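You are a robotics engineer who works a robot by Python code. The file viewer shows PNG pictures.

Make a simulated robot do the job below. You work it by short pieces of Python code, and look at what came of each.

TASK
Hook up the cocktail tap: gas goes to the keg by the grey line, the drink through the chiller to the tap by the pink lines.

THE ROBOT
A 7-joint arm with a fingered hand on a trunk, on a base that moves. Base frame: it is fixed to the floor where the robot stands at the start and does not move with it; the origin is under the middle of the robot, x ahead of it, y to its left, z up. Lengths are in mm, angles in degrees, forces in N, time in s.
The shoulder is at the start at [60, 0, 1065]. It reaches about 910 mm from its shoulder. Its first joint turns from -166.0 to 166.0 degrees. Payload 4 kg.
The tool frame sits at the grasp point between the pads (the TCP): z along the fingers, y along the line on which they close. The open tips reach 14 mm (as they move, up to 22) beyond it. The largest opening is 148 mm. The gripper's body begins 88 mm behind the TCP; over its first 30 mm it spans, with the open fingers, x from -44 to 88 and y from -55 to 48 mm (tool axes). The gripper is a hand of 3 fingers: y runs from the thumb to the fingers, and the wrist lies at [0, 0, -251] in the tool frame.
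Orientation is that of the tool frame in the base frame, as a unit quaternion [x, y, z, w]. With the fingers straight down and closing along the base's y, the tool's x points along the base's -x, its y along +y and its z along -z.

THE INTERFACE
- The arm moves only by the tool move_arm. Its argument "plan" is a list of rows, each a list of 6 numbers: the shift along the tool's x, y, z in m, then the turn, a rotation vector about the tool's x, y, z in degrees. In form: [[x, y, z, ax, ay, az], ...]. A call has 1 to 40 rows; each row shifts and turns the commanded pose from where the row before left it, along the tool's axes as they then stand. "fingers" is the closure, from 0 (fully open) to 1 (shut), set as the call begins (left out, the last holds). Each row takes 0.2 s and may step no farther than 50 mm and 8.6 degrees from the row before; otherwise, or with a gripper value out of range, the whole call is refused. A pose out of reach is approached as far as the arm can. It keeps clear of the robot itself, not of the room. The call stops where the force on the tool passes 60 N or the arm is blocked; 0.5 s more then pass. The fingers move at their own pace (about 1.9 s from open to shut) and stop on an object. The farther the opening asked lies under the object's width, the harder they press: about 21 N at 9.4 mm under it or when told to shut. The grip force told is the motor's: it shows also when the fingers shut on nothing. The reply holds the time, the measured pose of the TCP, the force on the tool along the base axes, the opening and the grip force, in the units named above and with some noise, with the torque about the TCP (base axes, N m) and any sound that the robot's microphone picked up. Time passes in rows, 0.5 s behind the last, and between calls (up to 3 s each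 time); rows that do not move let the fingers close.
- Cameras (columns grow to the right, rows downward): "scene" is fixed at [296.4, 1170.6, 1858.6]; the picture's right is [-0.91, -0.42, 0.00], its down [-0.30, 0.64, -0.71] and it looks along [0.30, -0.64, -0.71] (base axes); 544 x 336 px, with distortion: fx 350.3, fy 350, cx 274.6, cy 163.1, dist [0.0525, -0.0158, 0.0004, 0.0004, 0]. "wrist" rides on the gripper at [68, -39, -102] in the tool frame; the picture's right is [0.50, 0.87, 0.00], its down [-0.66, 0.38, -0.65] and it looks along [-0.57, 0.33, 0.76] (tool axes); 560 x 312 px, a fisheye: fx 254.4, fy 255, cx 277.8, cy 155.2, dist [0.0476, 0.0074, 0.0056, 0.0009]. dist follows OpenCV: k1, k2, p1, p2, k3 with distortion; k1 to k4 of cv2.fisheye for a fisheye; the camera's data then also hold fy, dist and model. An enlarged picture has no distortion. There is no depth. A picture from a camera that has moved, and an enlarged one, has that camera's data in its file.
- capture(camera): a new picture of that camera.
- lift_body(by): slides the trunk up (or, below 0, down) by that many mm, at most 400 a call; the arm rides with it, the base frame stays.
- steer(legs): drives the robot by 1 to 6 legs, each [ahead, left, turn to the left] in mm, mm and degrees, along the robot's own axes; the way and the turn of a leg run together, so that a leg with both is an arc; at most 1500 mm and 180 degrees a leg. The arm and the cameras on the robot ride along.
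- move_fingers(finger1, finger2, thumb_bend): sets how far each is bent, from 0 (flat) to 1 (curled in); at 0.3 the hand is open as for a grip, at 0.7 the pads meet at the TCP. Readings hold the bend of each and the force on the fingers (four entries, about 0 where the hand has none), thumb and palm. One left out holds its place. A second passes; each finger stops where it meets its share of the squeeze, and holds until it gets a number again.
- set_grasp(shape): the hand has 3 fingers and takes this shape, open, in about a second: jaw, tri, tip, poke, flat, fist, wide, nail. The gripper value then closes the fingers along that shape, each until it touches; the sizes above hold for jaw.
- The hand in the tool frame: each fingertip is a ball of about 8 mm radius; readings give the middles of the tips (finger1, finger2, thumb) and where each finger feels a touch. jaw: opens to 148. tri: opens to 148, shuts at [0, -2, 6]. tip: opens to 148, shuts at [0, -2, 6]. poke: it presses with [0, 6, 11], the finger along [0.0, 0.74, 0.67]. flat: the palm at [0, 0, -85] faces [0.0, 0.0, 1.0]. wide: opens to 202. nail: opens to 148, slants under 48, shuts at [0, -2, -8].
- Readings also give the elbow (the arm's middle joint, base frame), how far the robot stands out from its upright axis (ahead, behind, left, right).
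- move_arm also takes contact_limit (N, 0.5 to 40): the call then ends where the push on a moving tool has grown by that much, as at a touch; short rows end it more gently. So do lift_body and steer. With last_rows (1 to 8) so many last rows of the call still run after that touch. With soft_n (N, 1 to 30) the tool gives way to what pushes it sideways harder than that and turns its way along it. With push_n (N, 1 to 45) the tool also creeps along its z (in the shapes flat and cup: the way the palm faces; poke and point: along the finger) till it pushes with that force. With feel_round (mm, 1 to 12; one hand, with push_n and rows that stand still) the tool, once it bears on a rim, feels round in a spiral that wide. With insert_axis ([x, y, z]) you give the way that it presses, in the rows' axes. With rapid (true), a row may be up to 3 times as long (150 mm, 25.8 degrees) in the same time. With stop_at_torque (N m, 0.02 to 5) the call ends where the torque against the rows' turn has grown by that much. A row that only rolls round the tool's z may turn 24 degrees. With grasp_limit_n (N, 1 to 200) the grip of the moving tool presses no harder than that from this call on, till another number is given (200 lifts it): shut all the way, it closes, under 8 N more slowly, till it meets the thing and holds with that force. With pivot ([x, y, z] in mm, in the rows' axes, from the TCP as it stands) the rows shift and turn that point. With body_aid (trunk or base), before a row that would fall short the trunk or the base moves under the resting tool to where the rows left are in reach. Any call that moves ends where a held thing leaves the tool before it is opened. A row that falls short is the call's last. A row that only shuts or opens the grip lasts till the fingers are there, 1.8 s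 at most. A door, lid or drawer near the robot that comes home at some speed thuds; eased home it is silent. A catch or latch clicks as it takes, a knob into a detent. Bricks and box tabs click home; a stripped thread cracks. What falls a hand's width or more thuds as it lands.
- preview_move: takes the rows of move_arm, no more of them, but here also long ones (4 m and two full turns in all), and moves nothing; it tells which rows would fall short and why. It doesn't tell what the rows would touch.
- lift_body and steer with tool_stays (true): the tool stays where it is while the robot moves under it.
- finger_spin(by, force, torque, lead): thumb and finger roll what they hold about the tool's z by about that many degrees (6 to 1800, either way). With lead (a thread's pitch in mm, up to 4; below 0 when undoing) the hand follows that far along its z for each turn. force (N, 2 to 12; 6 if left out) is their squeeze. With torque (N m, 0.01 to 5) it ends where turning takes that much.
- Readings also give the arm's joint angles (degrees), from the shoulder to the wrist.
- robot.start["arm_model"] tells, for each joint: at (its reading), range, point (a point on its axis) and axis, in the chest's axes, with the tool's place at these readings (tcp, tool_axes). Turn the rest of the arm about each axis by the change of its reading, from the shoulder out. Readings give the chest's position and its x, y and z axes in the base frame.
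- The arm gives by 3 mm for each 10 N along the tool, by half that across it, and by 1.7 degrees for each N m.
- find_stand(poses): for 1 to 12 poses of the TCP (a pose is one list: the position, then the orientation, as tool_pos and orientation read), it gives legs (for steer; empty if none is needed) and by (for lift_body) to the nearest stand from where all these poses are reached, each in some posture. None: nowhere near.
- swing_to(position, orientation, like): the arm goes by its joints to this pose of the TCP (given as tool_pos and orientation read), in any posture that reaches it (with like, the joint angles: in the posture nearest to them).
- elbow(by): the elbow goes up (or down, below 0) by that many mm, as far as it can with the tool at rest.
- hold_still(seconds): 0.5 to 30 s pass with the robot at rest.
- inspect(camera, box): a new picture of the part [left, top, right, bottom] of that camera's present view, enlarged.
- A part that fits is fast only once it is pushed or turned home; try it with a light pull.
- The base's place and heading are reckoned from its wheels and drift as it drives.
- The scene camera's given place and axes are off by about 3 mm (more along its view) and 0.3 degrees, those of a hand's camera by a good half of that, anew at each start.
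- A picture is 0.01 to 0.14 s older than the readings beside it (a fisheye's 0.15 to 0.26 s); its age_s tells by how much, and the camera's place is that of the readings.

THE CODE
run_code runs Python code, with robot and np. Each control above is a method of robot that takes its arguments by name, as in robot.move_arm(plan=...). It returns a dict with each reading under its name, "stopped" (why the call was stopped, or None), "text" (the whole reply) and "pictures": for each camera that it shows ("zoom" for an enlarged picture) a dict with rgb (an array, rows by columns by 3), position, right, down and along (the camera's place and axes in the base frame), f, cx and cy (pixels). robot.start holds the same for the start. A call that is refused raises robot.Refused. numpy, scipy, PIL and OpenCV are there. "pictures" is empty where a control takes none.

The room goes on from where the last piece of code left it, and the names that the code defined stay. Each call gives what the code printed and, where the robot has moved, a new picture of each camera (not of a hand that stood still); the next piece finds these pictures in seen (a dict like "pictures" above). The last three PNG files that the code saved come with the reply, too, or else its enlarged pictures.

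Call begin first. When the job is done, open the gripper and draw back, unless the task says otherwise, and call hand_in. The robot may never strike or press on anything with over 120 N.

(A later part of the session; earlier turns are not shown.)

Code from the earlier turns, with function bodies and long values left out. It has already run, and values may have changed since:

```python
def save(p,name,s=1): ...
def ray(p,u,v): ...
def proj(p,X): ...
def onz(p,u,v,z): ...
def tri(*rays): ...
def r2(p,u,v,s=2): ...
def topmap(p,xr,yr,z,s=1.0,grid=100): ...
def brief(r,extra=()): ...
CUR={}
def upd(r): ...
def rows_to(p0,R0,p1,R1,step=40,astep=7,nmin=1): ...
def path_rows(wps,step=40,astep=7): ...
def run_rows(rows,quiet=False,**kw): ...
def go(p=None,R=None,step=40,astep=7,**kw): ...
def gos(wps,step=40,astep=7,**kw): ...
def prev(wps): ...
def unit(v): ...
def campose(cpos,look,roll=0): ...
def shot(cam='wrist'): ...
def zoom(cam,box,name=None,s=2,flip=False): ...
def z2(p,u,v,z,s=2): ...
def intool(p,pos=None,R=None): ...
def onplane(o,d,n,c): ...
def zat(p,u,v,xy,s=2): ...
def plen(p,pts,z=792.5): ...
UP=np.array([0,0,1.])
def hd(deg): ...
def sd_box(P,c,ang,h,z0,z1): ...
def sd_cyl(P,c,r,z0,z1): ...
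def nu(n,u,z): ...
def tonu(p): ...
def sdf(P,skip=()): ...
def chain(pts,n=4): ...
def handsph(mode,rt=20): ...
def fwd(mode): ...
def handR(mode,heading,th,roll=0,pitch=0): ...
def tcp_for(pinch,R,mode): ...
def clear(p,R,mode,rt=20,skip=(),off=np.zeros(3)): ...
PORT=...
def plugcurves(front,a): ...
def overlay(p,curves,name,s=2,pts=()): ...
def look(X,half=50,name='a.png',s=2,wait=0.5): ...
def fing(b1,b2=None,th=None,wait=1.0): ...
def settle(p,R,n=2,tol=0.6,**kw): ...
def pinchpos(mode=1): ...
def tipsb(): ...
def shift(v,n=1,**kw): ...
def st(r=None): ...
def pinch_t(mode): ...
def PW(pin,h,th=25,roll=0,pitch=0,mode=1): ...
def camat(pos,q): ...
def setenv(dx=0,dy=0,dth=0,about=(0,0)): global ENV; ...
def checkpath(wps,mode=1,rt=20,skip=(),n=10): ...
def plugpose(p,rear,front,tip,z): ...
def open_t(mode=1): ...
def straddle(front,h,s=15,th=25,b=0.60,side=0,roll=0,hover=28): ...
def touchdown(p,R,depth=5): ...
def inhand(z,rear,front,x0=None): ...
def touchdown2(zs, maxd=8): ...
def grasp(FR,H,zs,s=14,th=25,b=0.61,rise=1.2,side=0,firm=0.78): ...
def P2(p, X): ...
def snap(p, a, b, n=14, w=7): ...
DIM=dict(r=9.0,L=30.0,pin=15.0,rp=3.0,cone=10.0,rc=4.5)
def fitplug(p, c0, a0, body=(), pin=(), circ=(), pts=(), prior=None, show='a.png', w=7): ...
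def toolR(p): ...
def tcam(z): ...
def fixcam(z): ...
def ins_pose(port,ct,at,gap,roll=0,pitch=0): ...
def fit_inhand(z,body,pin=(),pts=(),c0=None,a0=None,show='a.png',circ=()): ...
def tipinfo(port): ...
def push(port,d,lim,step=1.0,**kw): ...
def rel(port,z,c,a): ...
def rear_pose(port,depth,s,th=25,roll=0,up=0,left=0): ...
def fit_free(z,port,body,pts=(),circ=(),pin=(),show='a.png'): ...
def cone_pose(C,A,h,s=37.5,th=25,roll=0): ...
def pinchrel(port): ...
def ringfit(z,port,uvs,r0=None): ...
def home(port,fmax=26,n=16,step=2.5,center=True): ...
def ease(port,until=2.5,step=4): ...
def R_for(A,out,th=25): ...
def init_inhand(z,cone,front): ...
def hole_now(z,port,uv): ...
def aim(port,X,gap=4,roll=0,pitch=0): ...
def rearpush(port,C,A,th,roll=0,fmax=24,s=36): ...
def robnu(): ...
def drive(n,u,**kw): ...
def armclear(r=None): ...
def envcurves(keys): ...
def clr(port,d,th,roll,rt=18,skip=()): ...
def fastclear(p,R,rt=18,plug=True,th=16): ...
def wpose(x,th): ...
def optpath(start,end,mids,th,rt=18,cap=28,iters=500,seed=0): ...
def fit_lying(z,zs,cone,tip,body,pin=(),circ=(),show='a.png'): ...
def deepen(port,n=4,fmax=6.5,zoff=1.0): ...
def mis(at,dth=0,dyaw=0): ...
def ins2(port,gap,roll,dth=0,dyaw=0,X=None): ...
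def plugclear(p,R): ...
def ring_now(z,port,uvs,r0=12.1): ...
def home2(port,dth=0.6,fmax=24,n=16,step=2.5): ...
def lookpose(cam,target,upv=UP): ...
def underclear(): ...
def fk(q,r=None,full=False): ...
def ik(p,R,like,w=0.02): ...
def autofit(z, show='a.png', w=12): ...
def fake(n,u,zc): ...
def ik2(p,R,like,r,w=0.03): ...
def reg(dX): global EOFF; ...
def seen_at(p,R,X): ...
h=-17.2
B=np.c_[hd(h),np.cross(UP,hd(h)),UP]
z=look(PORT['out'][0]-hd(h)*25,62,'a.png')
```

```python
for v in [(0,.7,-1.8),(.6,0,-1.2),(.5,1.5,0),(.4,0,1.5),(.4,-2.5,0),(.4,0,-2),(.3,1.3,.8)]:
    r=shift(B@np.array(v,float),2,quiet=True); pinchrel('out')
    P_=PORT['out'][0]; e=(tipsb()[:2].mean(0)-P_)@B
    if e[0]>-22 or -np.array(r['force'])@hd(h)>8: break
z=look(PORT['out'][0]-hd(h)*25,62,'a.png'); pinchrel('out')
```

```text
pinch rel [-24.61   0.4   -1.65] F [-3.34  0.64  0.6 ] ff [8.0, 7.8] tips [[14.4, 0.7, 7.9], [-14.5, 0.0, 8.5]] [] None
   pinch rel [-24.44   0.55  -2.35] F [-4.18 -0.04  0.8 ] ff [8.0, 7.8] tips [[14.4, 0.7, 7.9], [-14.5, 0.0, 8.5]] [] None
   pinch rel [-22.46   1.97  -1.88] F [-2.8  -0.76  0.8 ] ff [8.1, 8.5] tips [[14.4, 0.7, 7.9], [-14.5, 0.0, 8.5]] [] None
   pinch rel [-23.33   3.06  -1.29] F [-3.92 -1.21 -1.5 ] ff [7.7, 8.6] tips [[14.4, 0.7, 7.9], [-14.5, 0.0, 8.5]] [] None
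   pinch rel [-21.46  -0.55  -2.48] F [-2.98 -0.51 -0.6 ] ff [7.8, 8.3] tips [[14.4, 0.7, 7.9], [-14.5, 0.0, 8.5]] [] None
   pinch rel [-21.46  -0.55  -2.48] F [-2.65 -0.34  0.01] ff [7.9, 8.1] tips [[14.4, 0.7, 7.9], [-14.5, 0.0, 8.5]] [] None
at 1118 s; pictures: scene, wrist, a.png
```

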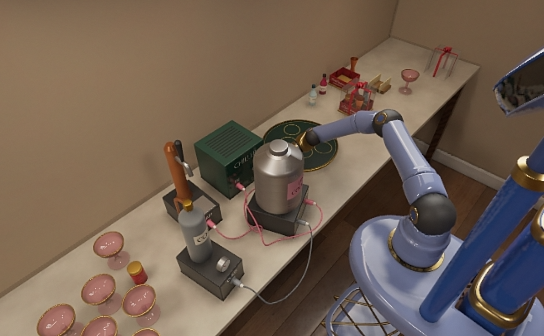

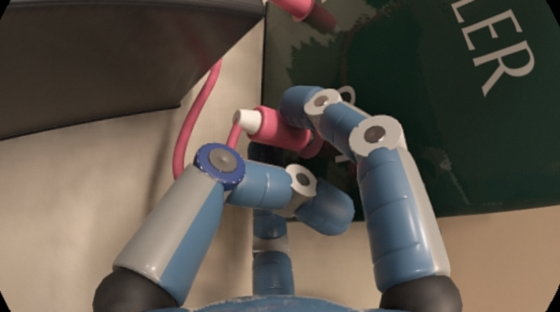

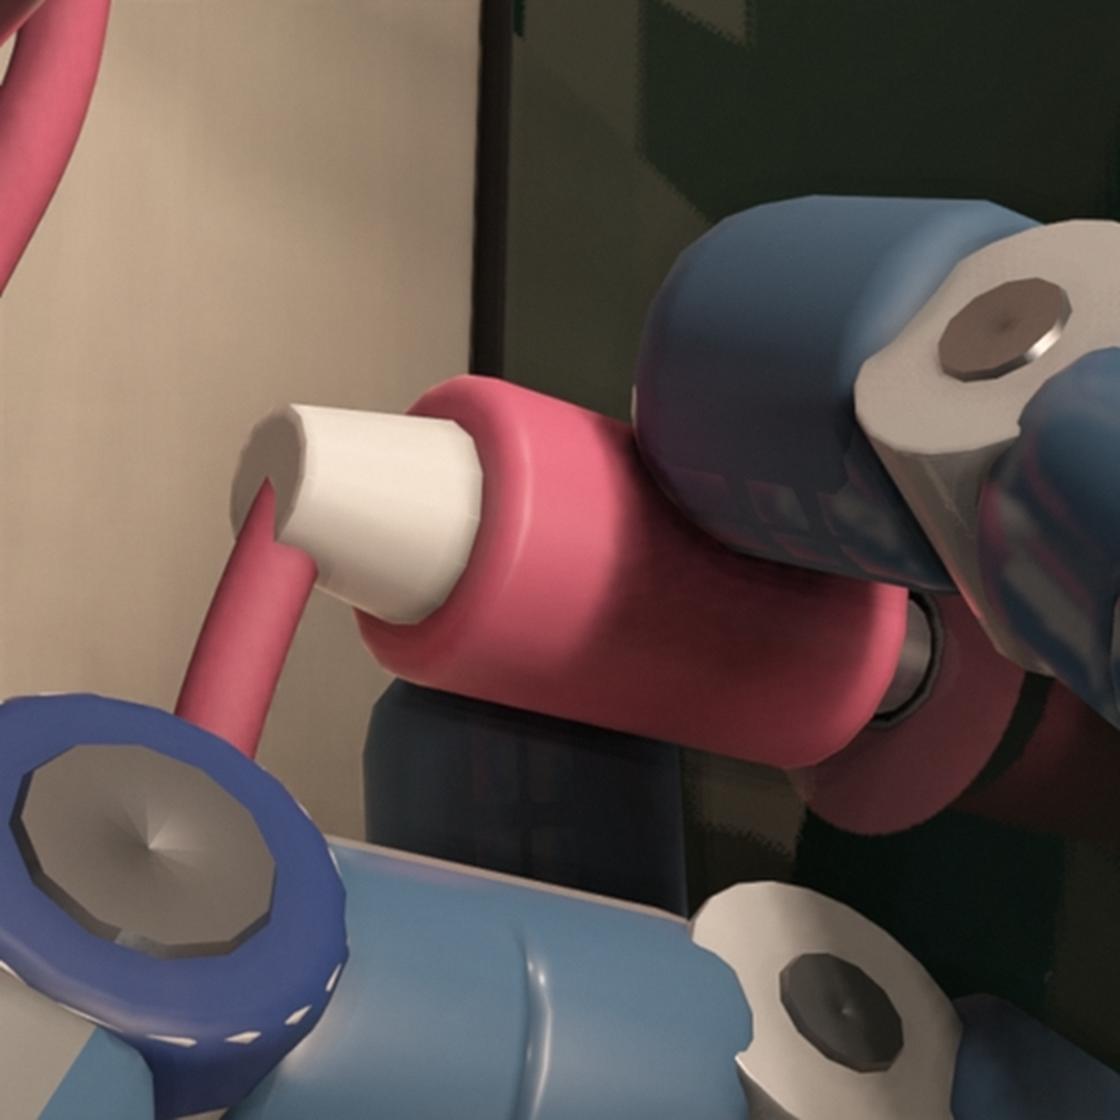

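```python
Pn=ringfit(z,'out',[(790,780),(815,815),(850,832),(890,832),(940,812),(980,775),(1008,725),(1020,680)],r0=12.1)
C,A=fit_free(z,'out',body=[((505,383),(625,425)),((420,686),(780,764))],pts=[(-40,(269,477))],show=None)
for v in [(1.0,.8,.3),(.8,.6,-.5)]:
    r=shift(B@np.array(v,float),2,quiet=True); pinchrel('out')
z=look(PORT['out'][0]-hd(h)*25,62,'a.png'); pinchrel('out')
```

```text
ring centre [-0.95  0.97] r 12.0 rms 0.19576019815460047
fit rms 0.28 front [768.16 338.27 830.61] axis [ 96.21 -27.25   0.89]
tip rel [ 7.97 -0.28 -0.05] yaw 1.4 pitch 0.5 gap 7.0
   pinch rel [-21.8   -0.14  -1.78] F [-2.99 -0.82 -0.8 ] ff [7.9, 8.3] tips [[14.4, 0.7, 7.9], [-14.5, 0.0, 8.5]] [] None
   pinch rel [-21.25   0.36   0.11] F [-5.54 -0.35  0.1 ] ff [7.7, 8.3] tips [[14.4, 0.7, 7.9], [-14.5, 0.0, 8.5]] [] None
   pinch rel [-21.34   0.33   0.11] F [-5.05 -0.42 -0.18] ff [7.6, 8.1] tips [[14.4, 0.7, 7.9], [-14.5, 0.0, 8.5]] [] None
at 1120 s; pictures: scene, wrist, a.png
```

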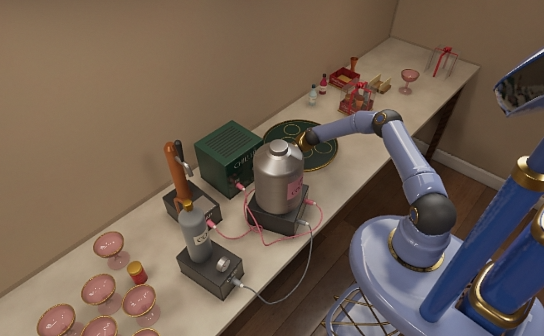

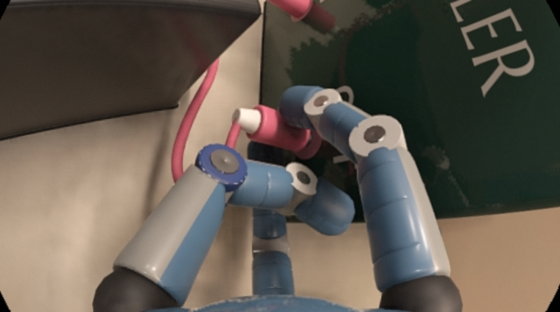

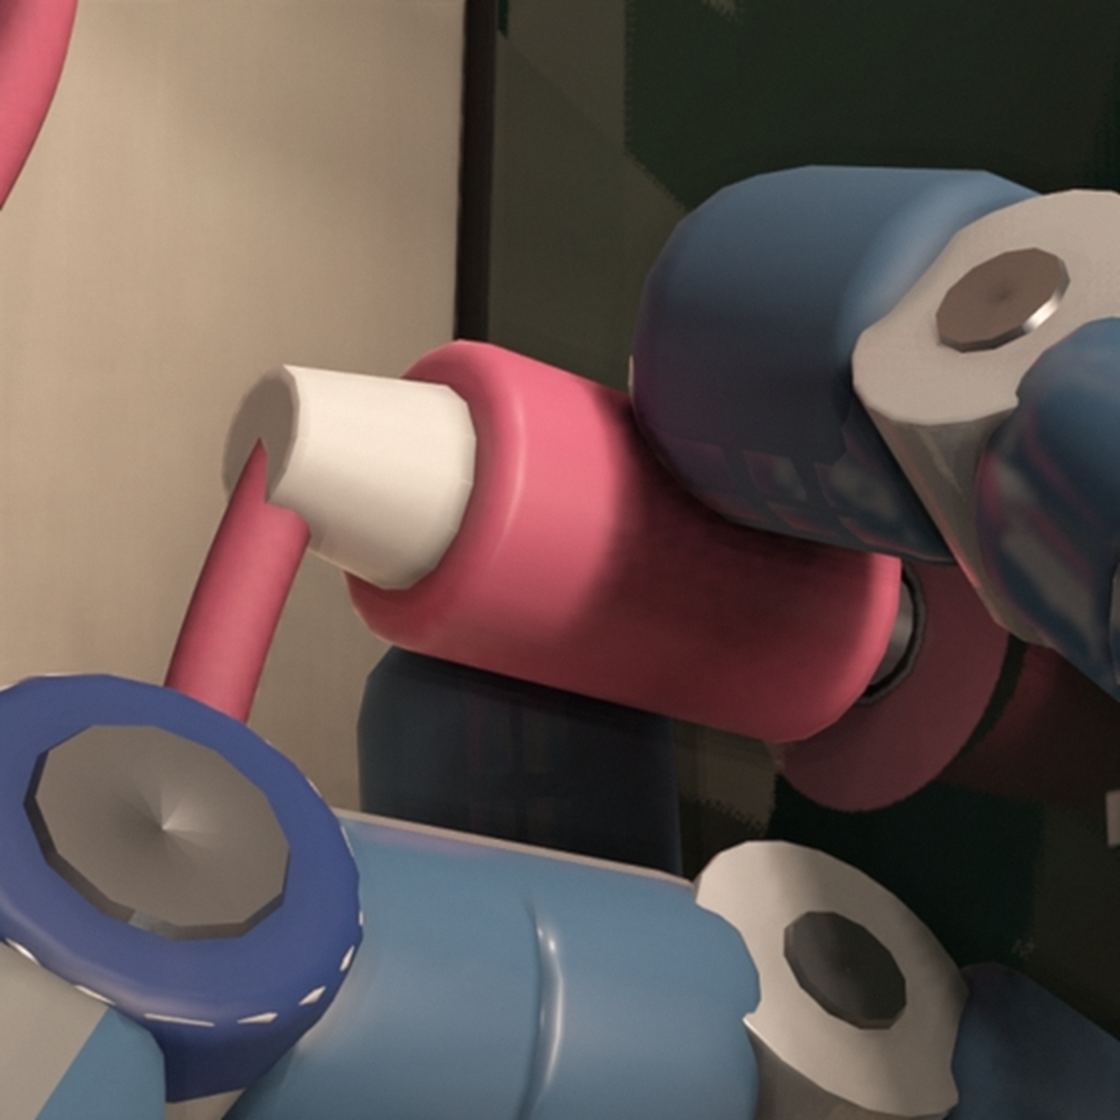

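```python
r=shift(B@np.array([-3.0,0,-0.3]),3,quiet=True); upd(robot.hold_still(seconds=0.5)); pinchrel('out')
f=np.array(CUR['r']['mean force'])@hd(h)
if f<-1.2:
    r=shift(B@np.array([-1.2,0,0]),2,quiet=True); upd(robot.hold_still(seconds=0.5)); pinchrel('out')
fing(0.64,0.64)
z=look(PORT['out'][0]-hd(h)*25,62,'a.png'); pinchrel('out')
```

```text
pinch rel [-21.17  -0.38  -1.07] F [-0.37 -0.41  0.04] ff [8.1, 8.0] tips [[13.8, 2.4, 8.3], [-14.6, 1.9, 8.1]] [] None
bend [0.64, 0.64, 1.0] tips [[16.8, 8.9, 5.7], [-17.9, 8.9, 5.9], [-0.1, 27.9, -38.9]] ff [0.0, 0.1, 0.0, 0.0, 0.1, 0.0] F [-0.25, 0.25, -0.21]
   pinch rel [-15.57  -4.2    1.41] F [-0.15  0.34  0.02] ff [0.0, 0.0] tips [[16.8, 8.9, 5.7], [-17.9, 8.9, 5.9]] [] None
at 1124 s; pictures: scene, wrist, a.png
```

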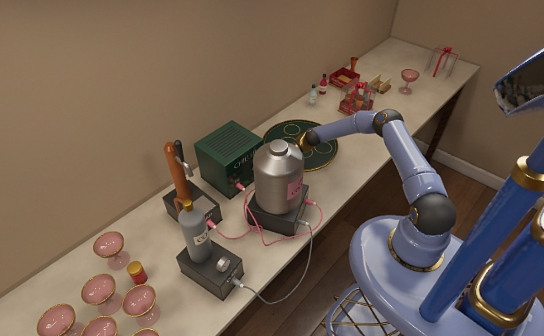

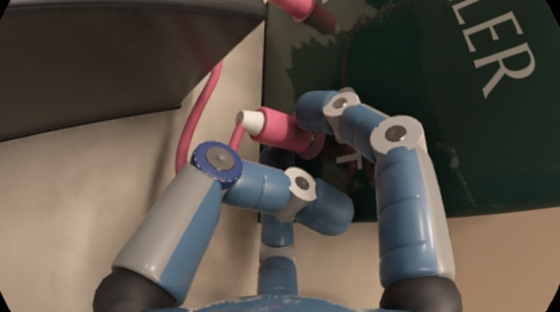

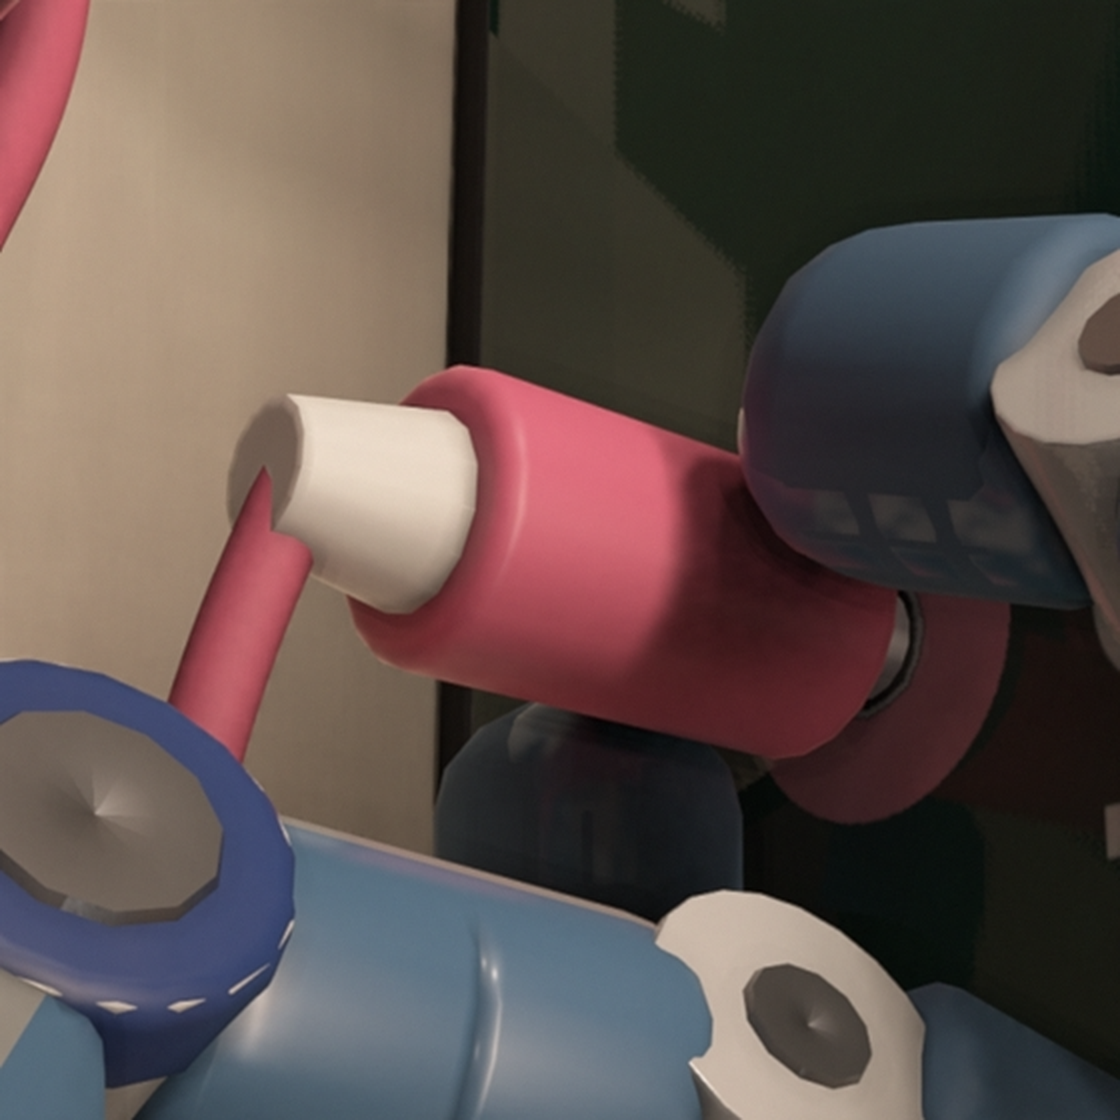

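```python
C,A=fit_free(z,'out',body=[((495,372),(730,452)),((410,670),(760,753))],pts=[(-40,(265,462))],show=None)
r=shift(-hd(h)*8,3,quiet=True); pinchrel('out')
fing(0.62)
p,R=rear_pose('out',8.5,30,th=22,roll=-62)
print(clear(p,R,1,12)); print('move',(p-CUR['p'])@B, np.degrees((CUR['R'].inv()*R).magnitude()))
r=go(p,R,step=3,astep=1,quiet=True); pinchrel('out')
z=look(PORT['out'][0]-hd(h)*25,62,'a.png'); pinchrel('out')
```

```text
fit rms 0.39 front [768.89 338.8  830.75] axis [ 95.78 -28.66   1.96]
tip rel [8.51 0.21 0.25] yaw 0.5 pitch 1.1 gap 6.5
   pinch rel [-22.78  -4.23   1.21] F [-0.17 -0.47 -0.2 ] ff [0.1, 0.0] tips [[16.8, 8.9, 5.7], [-17.9, 8.9, 5.9]] [] None
bend [0.62, 0.62, 1.0] tips [[19.4, 11.1, 5.6], [-20.1, 11.6, 5.8], [-0.1, 27.9, -38.9]] ff [0.1, 0.0, 0.0, 0.0, 0.1, 0.0] F [-0.39, -0.25, -0.04]
(20.4, 'kegbase', 'f1')
move [-12.05   3.71  -0.53] 5.377254345945299
   pinch rel [-33.62  -1.12  -0.24] F [-0.19  1.3  -0.4 ] ff [0.0, 0.0] tips [[19.4, 11.1, 5.6], [-20.1, 11.6, 5.8]] [] None
   pinch rel [-33.65  -1.    -0.32] F [-0.02  0.07 -0.08] ff [0.0, 0.1] tips [[19.4, 11.1, 5.6], [-20.1, 11.6, 5.8]] [] None
at 1129 s; pictures: scene, wrist, a.png
```

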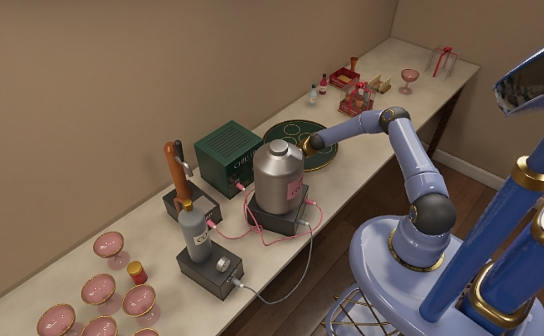

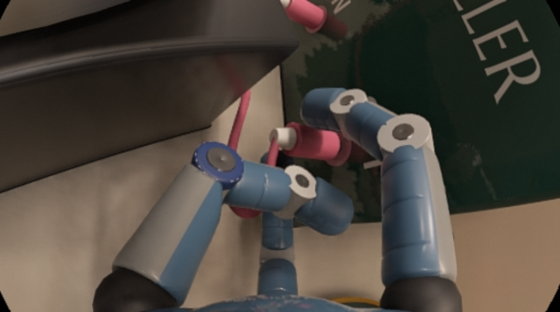

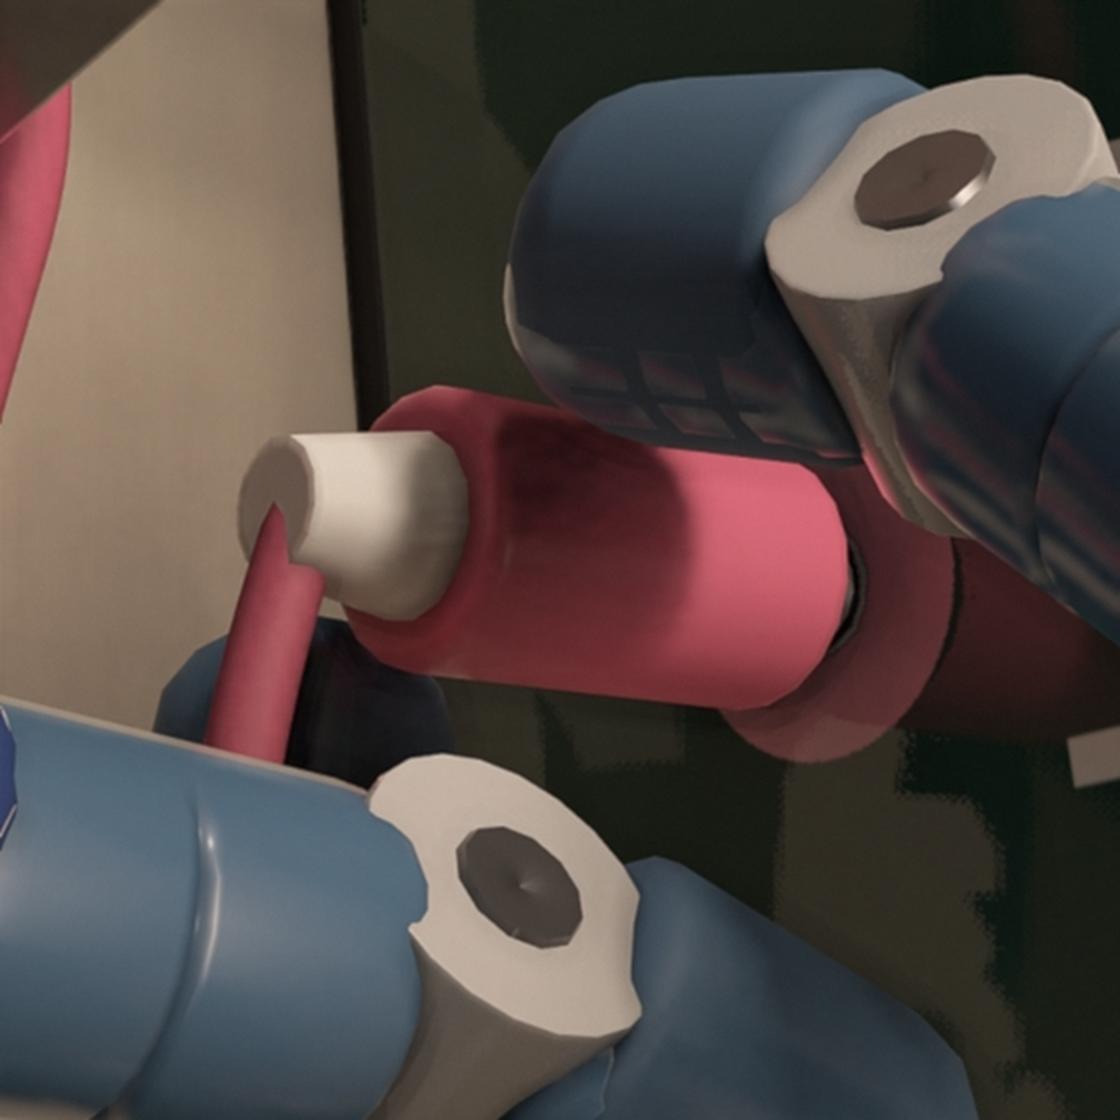

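```python
p,R=rear_pose('out',8.5,36,th=22,roll=-62)
print(clear(p,R,1,12)); 
r=go(p,R,step=2,astep=1,quiet=True); settle(p,R); pinchrel('out')
z=look(PORT['out'][0]-hd(h)*25,62,'a.png'); pinchrel('out')
```

```text
(15.2, 'kegbase', 'f1')
   pinch rel [-38.12  -1.45   1.14] F [0.29 0.09 0.8 ] ff [0.1, 0.1] tips [[19.4, 11.1, 5.6], [-20.1, 11.6, 5.8]] [] None
   pinch rel [-38.24  -1.38   1.24] F [-0.49 -0.48 -0.14] ff [0.0, 0.0] tips [[19.4, 11.1, 5.6], [-20.1, 11.6, 5.8]] [] None
at 1132 s; pictures: scene, wrist, a.png
```

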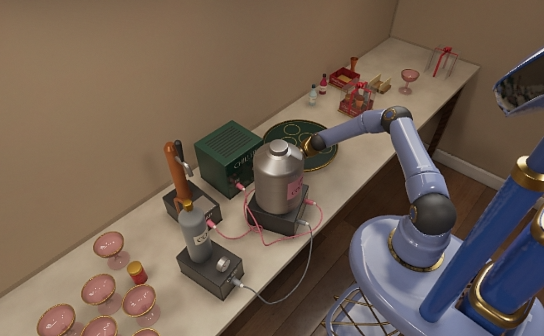

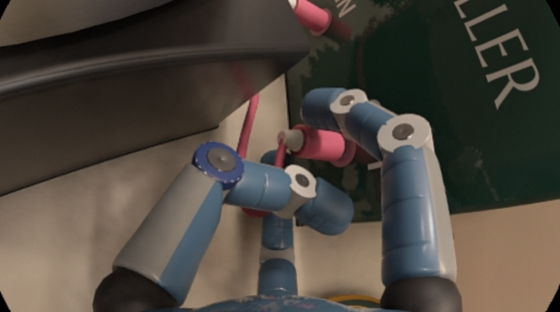

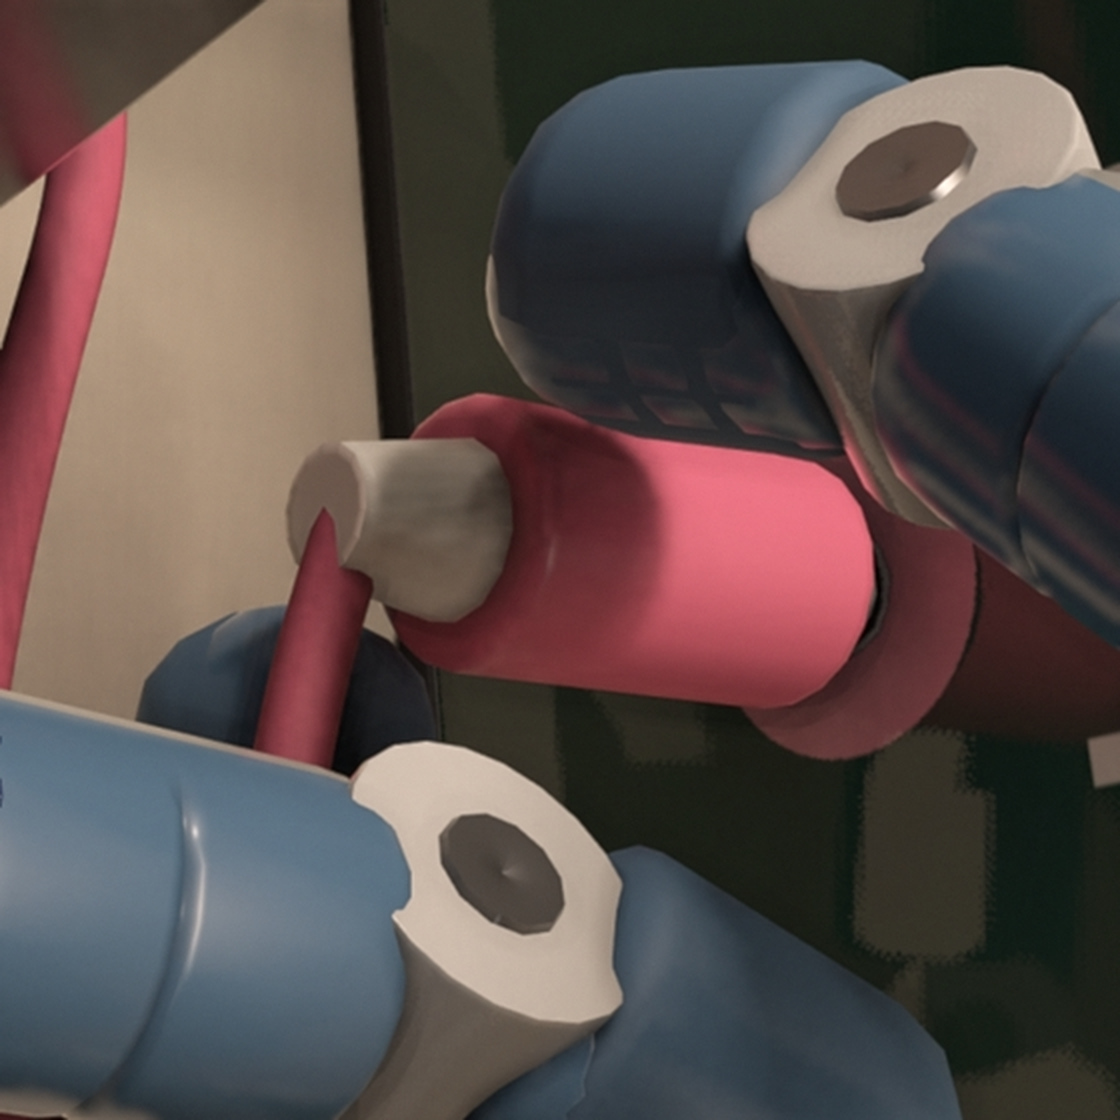

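```python
Pn=ringfit(z,'out',[(750,718),(780,746),(820,759),(860,755),(905,732),(945,688),(968,630),(974,570)],r0=12.1)
Pold=PORT['out'][0].copy()
PORT['out']=(Pn,h)
C,A=fit_free(z,'out',body=[((620,434),(800,457)),((470,675),(750,705))],pts=[(-40,(325,507))],show='b.png')
p,R=cone_pose(C,A,h,s=36,th=22,roll=-62)
print((p-CUR['p'])@B, clear(p,R,1,12))
```

```text
ring centre [-0.11  1.69] r 12.0 rms 0.1456351496074048
fit rms 0.89 front [775.69 336.51 832.91] axis [ 87.71 -35.32  32.56]
tip rel [14.82 -1.17  5.3 ] yaw -4.5 pitch 19.0 gap -0.7
[  9.12   2.21 -10.2 ] (17.0, 'table', 'f2')
at 1132 s; pictures: b.png
```

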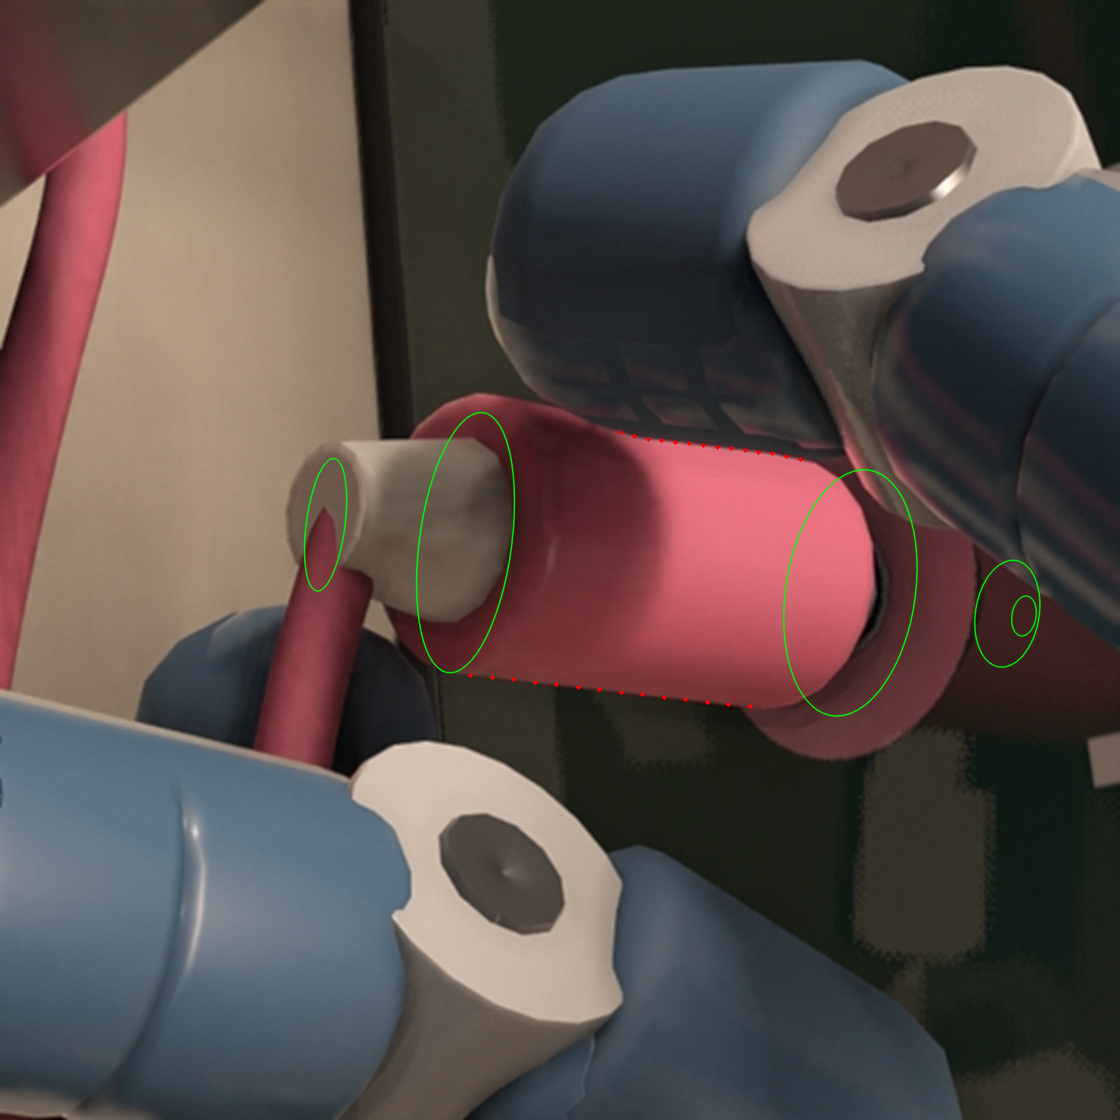

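```python
C,A=fit_free(z,'out',body=[((500,395),(550,404)),((470,675),(750,705))],pts=[(-40,(325,507))],circ=[(-1,DIM['r']-0.3,[(874,575),(865,630),(830,680),(860,505)])],show='b.png')
p,R=cone_pose(C,A,h,s=36,th=22,roll=-62)
print((p-CUR['p'])@B, clear(p,R,1,12))
```

```text
fit rms 0.23 front [770.52 338.1  832.33] axis [ 95.29 -29.65   6.37]
tip rel [10.25 -0.03  0.8 ] yaw -0.1 pitch 3.7 gap 4.7
[ 1.71 -0.57 -1.35] (17.0, 'kegbase', 'f1')
at 1132 s; pictures: b.png
```

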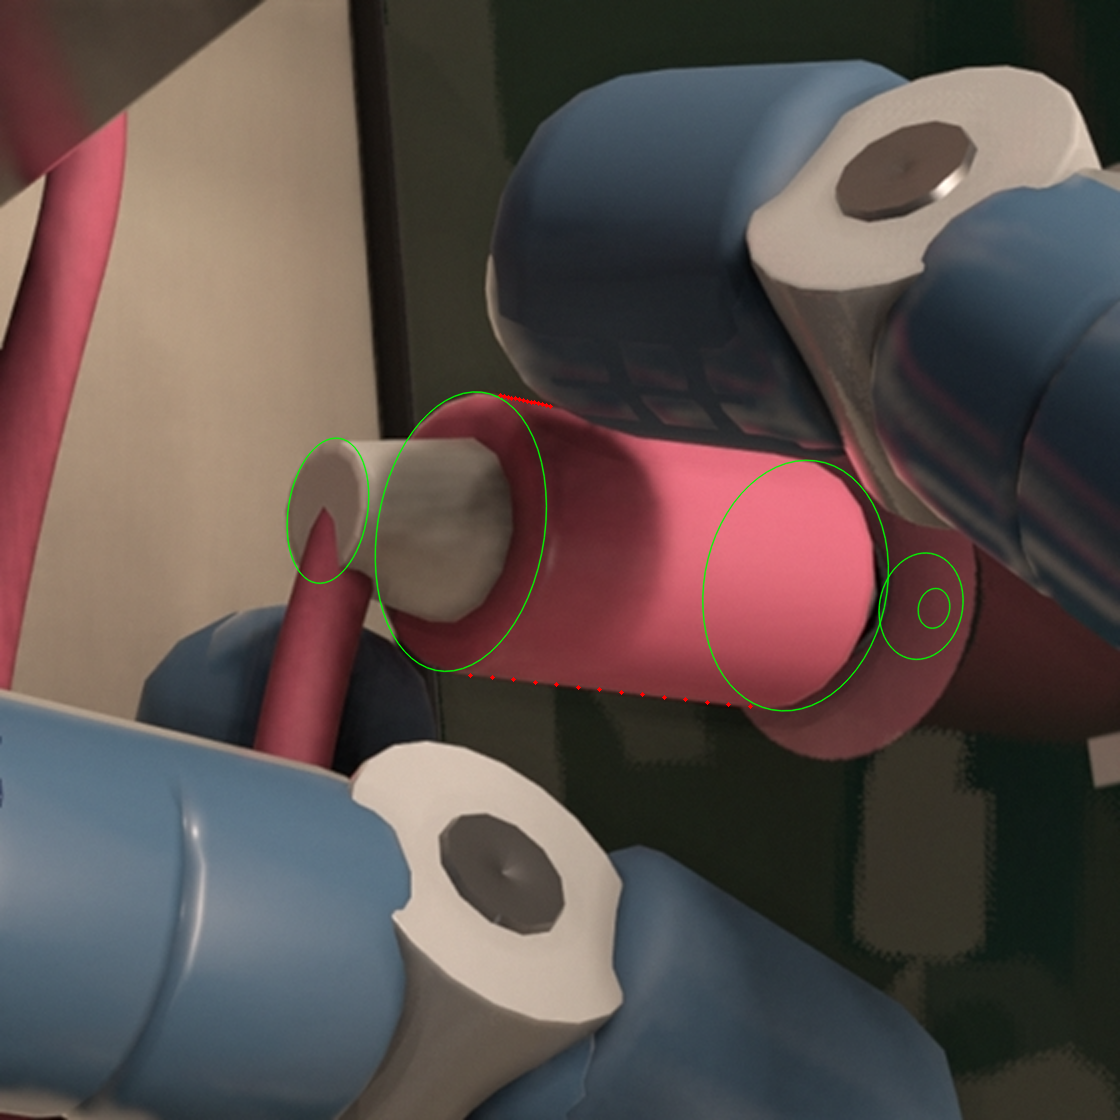

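```python
p,R=cone_pose(C,A,h,s=36.5,th=22,roll=-62); p=p+UP*0.4
go(p,R,step=2,astep=1,quiet=True); settle(p,R); pinchrel('out')
fing(0.66); pinchrel('out')
fing(0.74); pinchrel('out')
z=look(PORT['out'][0]-hd(h)*25,62,'a.png'); pinchrel('out')
```

```text
pinch rel [-37.05  -1.41  -1.07] F [-1.14 -0.04  0.  ] ff [0.1, 0.0] tips [[19.4, 11.1, 5.6], [-20.1, 11.6, 5.8]] [] None
bend [0.67, 0.67, 1.0] tips [[12.1, 6.7, 5.8], [-11.6, 7.4, 5.3], [-0.1, 27.9, -38.9]] ff [2.2, 2.5, 0.0, 0.0, 0.0, 0.0] F [-1.63, 0.54, 0.36]
   pinch rel [-40.14   0.45  -1.15] F [-1.72  0.03  0.36] ff [2.2, 2.5] tips [[12.1, 6.7, 5.8], [-11.6, 7.4, 5.3]] [] None
bend [0.68, 0.68, 1.0] tips [[10.8, 3.5, 6.0], [-11.0, 4.7, 5.4], [0.0, 28.1, -38.8]] ff [4.7, 4.7, 0.0, 0.1, 0.0, 0.0] F [1.67, -0.93, 0.19]
   pinch rel [-42.21   0.72  -2.94] F [ 1.87 -0.39  0.19] ff [4.7, 4.7] tips [[10.8, 3.5, 6.0], [-11.0, 4.7, 5.4]] [] None
   pinch rel [-42.21   0.72  -2.94] F [ 1.98 -0.43  0.21] ff [4.7, 4.7] tips [[10.8, 3.5, 6.0], [-11.0, 4.7, 5.4]] [] None
at 1140 s; pictures: scene, wrist, a.png
```

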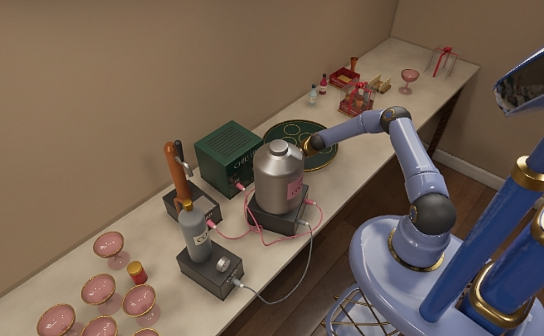

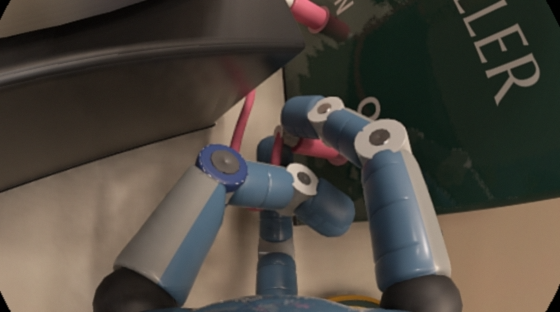

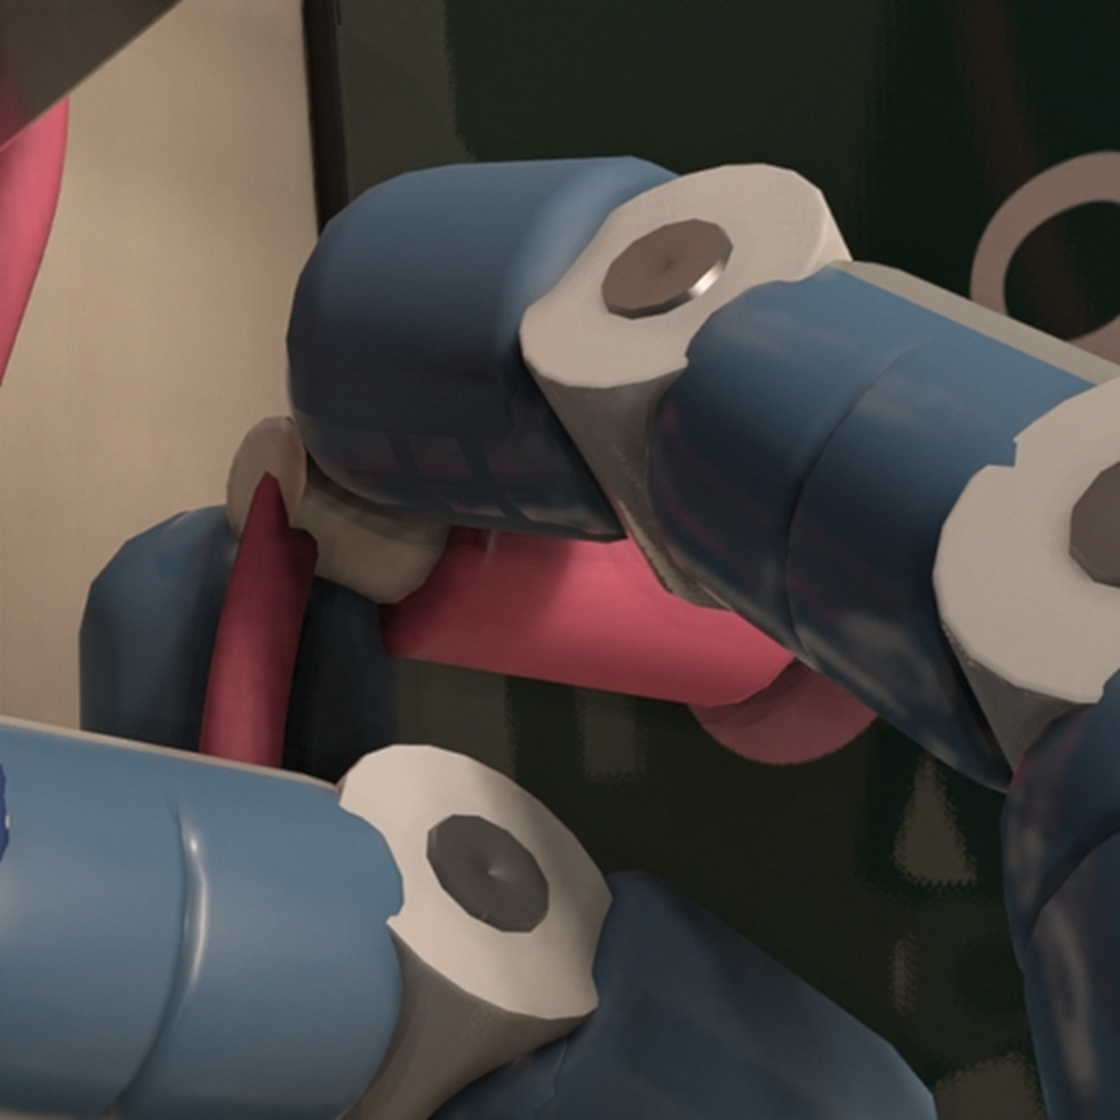

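```python
PORT['out']=((Pn+Pold)/2,h)
r=home2('out',dth=0,fmax=24,n=16,step=2.5)
z=look(PORT['out'][0]-hd(h)*25,62,'a.png'); pinchrel('out')
```

```text
pinch rel [-41.61   0.26  -0.6 ] F [-1.7  -0.94  0.2 ] ff [5.3, 5.5] tips [[9.1, 4.4, 4.9], [-10.7, 3.0, 4.7]] [] None
       (18.7, 'kegbase', 'f1') [0.0, 0.0, 0.1, 0.1]
   pinch rel [-41.19   0.37   0.08] F [-3.26 -0.28 -0.9 ] ff [5.9, 6.1] tips [[11.0, 2.2, 5.7], [-11.0, 2.1, 5.1]] [] None
       (20.7, 'kegbase', 'f1') [0.0, 0.0, 0.0, 0.0]
   pinch rel [-42.73  -0.07  -1.68] F [-4.09 -0.32  0.9 ] ff [6.6, 6.7] tips [[10.1, 1.0, 4.9], [-11.0, 0.5, 3.7]] [] None
       (20.8, 'kegbase', 'f1') [0.0, 0.1, 0.0, 0.1]
   pinch rel [-42.59   0.97  -0.42] F [-6.09 -0.63 -1.  ] ff [7.3, 7.7] tips [[10.5, -0.3, 4.2], [-11.4, -1.3, 3.3]] [] None
       (22.0, 'kegbase', 'f1') [0.0, 0.0, 0.0, 0.0]
   pinch rel [-39.52  -0.53   0.73] F [-10.06  -1.33  -1.4 ] ff [8.2, 8.5] tips [[10.4, -2.0, 4.0], [-12.1, -2.2, 3.4]] [] None
       (19.1, 'chiller', 'th') [0.1, 0.0, 0.0, 0.0]
   pinch rel [-39.76  -0.14  -1.11] F [-11.    -1.31   0.  ] ff [8.9, 9.4] tips [[10.4, -2.8, 4.0], [-11.8, -3.0, 3.1]] [] None
       (18.5, 'chiller', 'th') [0.0, 0.1, 0.0, 0.0]
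   pinch rel [-38.27  -0.11  -0.55] F [-13.27  -0.76   0.3 ] ff [9.5, 10.5] tips [[9.8, -4.6, 3.2], [-11.8, -4.7, 2.4]] [] None
       (15.1, 'chiller', 'th') [0.0, 0.0, 0.1, 0.0]
   pinch rel [-39.61  -0.07  -0.3 ] F [-15.28  -1.69  -1.3 ] ff [9.9, 11.5] tips [[10.3, -5.0, 3.3], [-12.0, -5.8, 3.0]] [] None
       (15.8, 'chiller', 'th') [0.0, 0.1, 0.0, 0.0]
   pinch rel [-38.15  -0.49  -1.03] F [-17.45  -2.47  -0.8 ] ff [11.0, 12.6] tips [[10.1, -6.3, 2.2], [-12.8, -7.3, 1.6]] [] None
       (12.6, 'chiller', 'th') [0.0, 0.0, 0.0, 0.0]
  !! heard: snap
   pinch rel [-35.44   0.34  -0.11] F [-13.2   -1.99  -1.2 ] ff [9.2, 11.0] tips [[9.6, -5.7, 1.3], [-12.8, -7.3, 1.6]] ['heard: snap'] None
       (10.0, 'chiller', 'th') [0.1, 0.1, 0.1, 0.0]
   pinch rel [-35.22   0.31  -0.01] F [-14.04  -2.04  -1.07] ff [9.4, 11.6] tips [[9.6, -5.7, 1.3], [-12.8, -7.3, 1.6]] [] None
at 1148 s; pictures: scene, wrist, a.png
```

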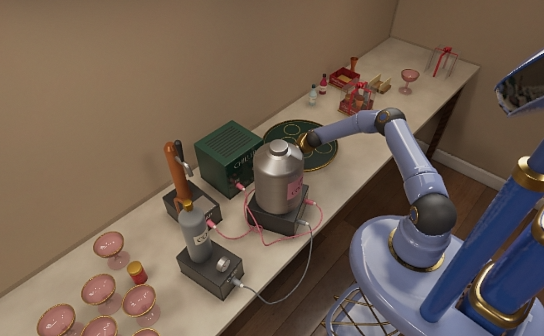

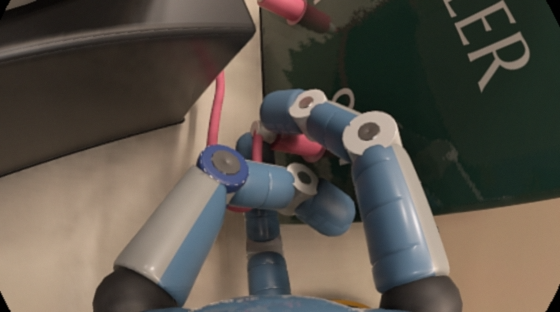

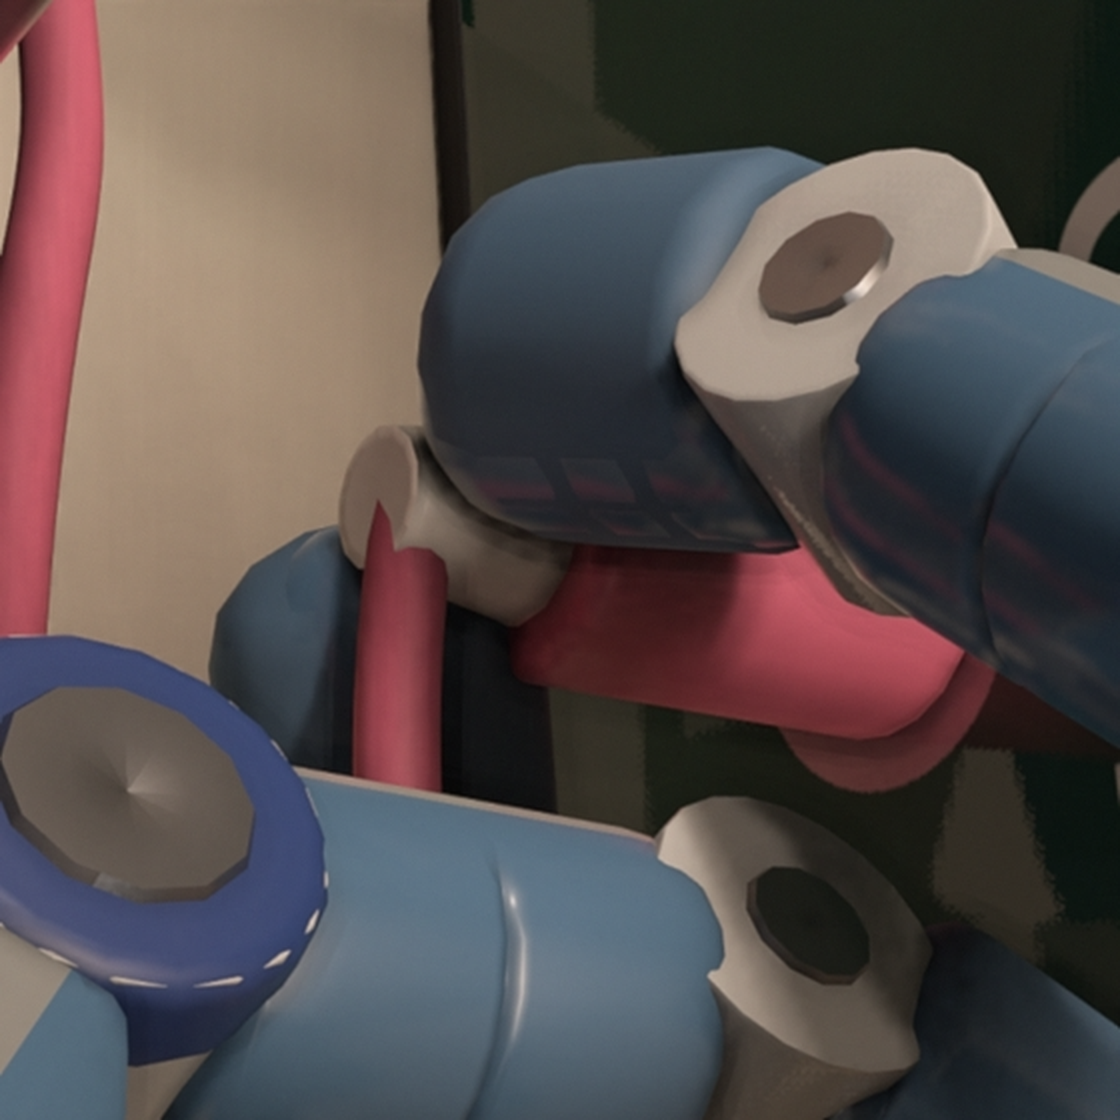

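```python
ease('out',until=2)
fing(0.60)
z=look(PORT['out'][0]-hd(h)*25,75,'a.png'); pinchrel('out')
```

```text
pinch rel [-34.74   0.98  -0.23] F [-10.97  -1.41  -1.1 ] ff [8.3, 10.4] tips [[8.5, -5.0, 3.0], [-12.2, -4.8, 3.0]] [] None
   pinch rel [-34.19   0.6   -0.93] F [-6.73 -0.93 -0.3 ] ff [7.3, 8.7] tips [[9.7, -2.2, 3.6], [-12.3, -3.6, 3.9]] [] None
   pinch rel [-36.2   -0.32   0.08] F [-2.87 -1.2  -1.8 ] ff [5.8, 7.8] tips [[9.2, 0.5, 4.2], [-12.2, -0.1, 4.9]] [] None
   pinch rel [-35.65   0.77  -0.54] F [-1.84 -1.51 -1.8 ] ff [5.3, 7.4] tips [[8.0, 0.4, 5.4], [-11.7, 0.9, 5.5]] [] None
   pinch rel [-37.16  -0.83   0.48] F [-1.21 -0.48 -2.8 ] ff [4.4, 7.0] tips [[8.6, 1.9, 4.6], [-13.0, 2.3, 4.6]] [] None
   pinch rel [-36.43  -1.42   0.62] F [ 1.23 -0.25 -2.6 ] ff [4.2, 6.2] tips [[8.5, 4.6, 5.2], [-11.2, 3.1, 6.4]] [] None
   pinch rel [-37.17  -1.59   0.07] F [ 2.58  0.8  -1.9 ] ff [4.0, 5.6] tips [[8.8, 5.6, 5.4], [-12.7, 5.4, 5.3]] [] None
bend [0.6, 0.6, 1.0] tips [[22.9, 13.2, 5.7], [-22.8, 12.9, 5.5], [0.6, 28.4, -37.9]] ff [0.1, 0.0, 0.1, 0.1, 0.1, 0.0] F [0.06, 0.19, -0.17]
   pinch rel [-29.88  -3.96   3.26] F [ 0.07 -0.32 -0.38] ff [0.1, 0.0] tips [[22.9, 13.2, 5.7], [-22.8, 12.9, 5.5]] [] None
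at 1156 s; pictures: scene, wrist, a.png
```

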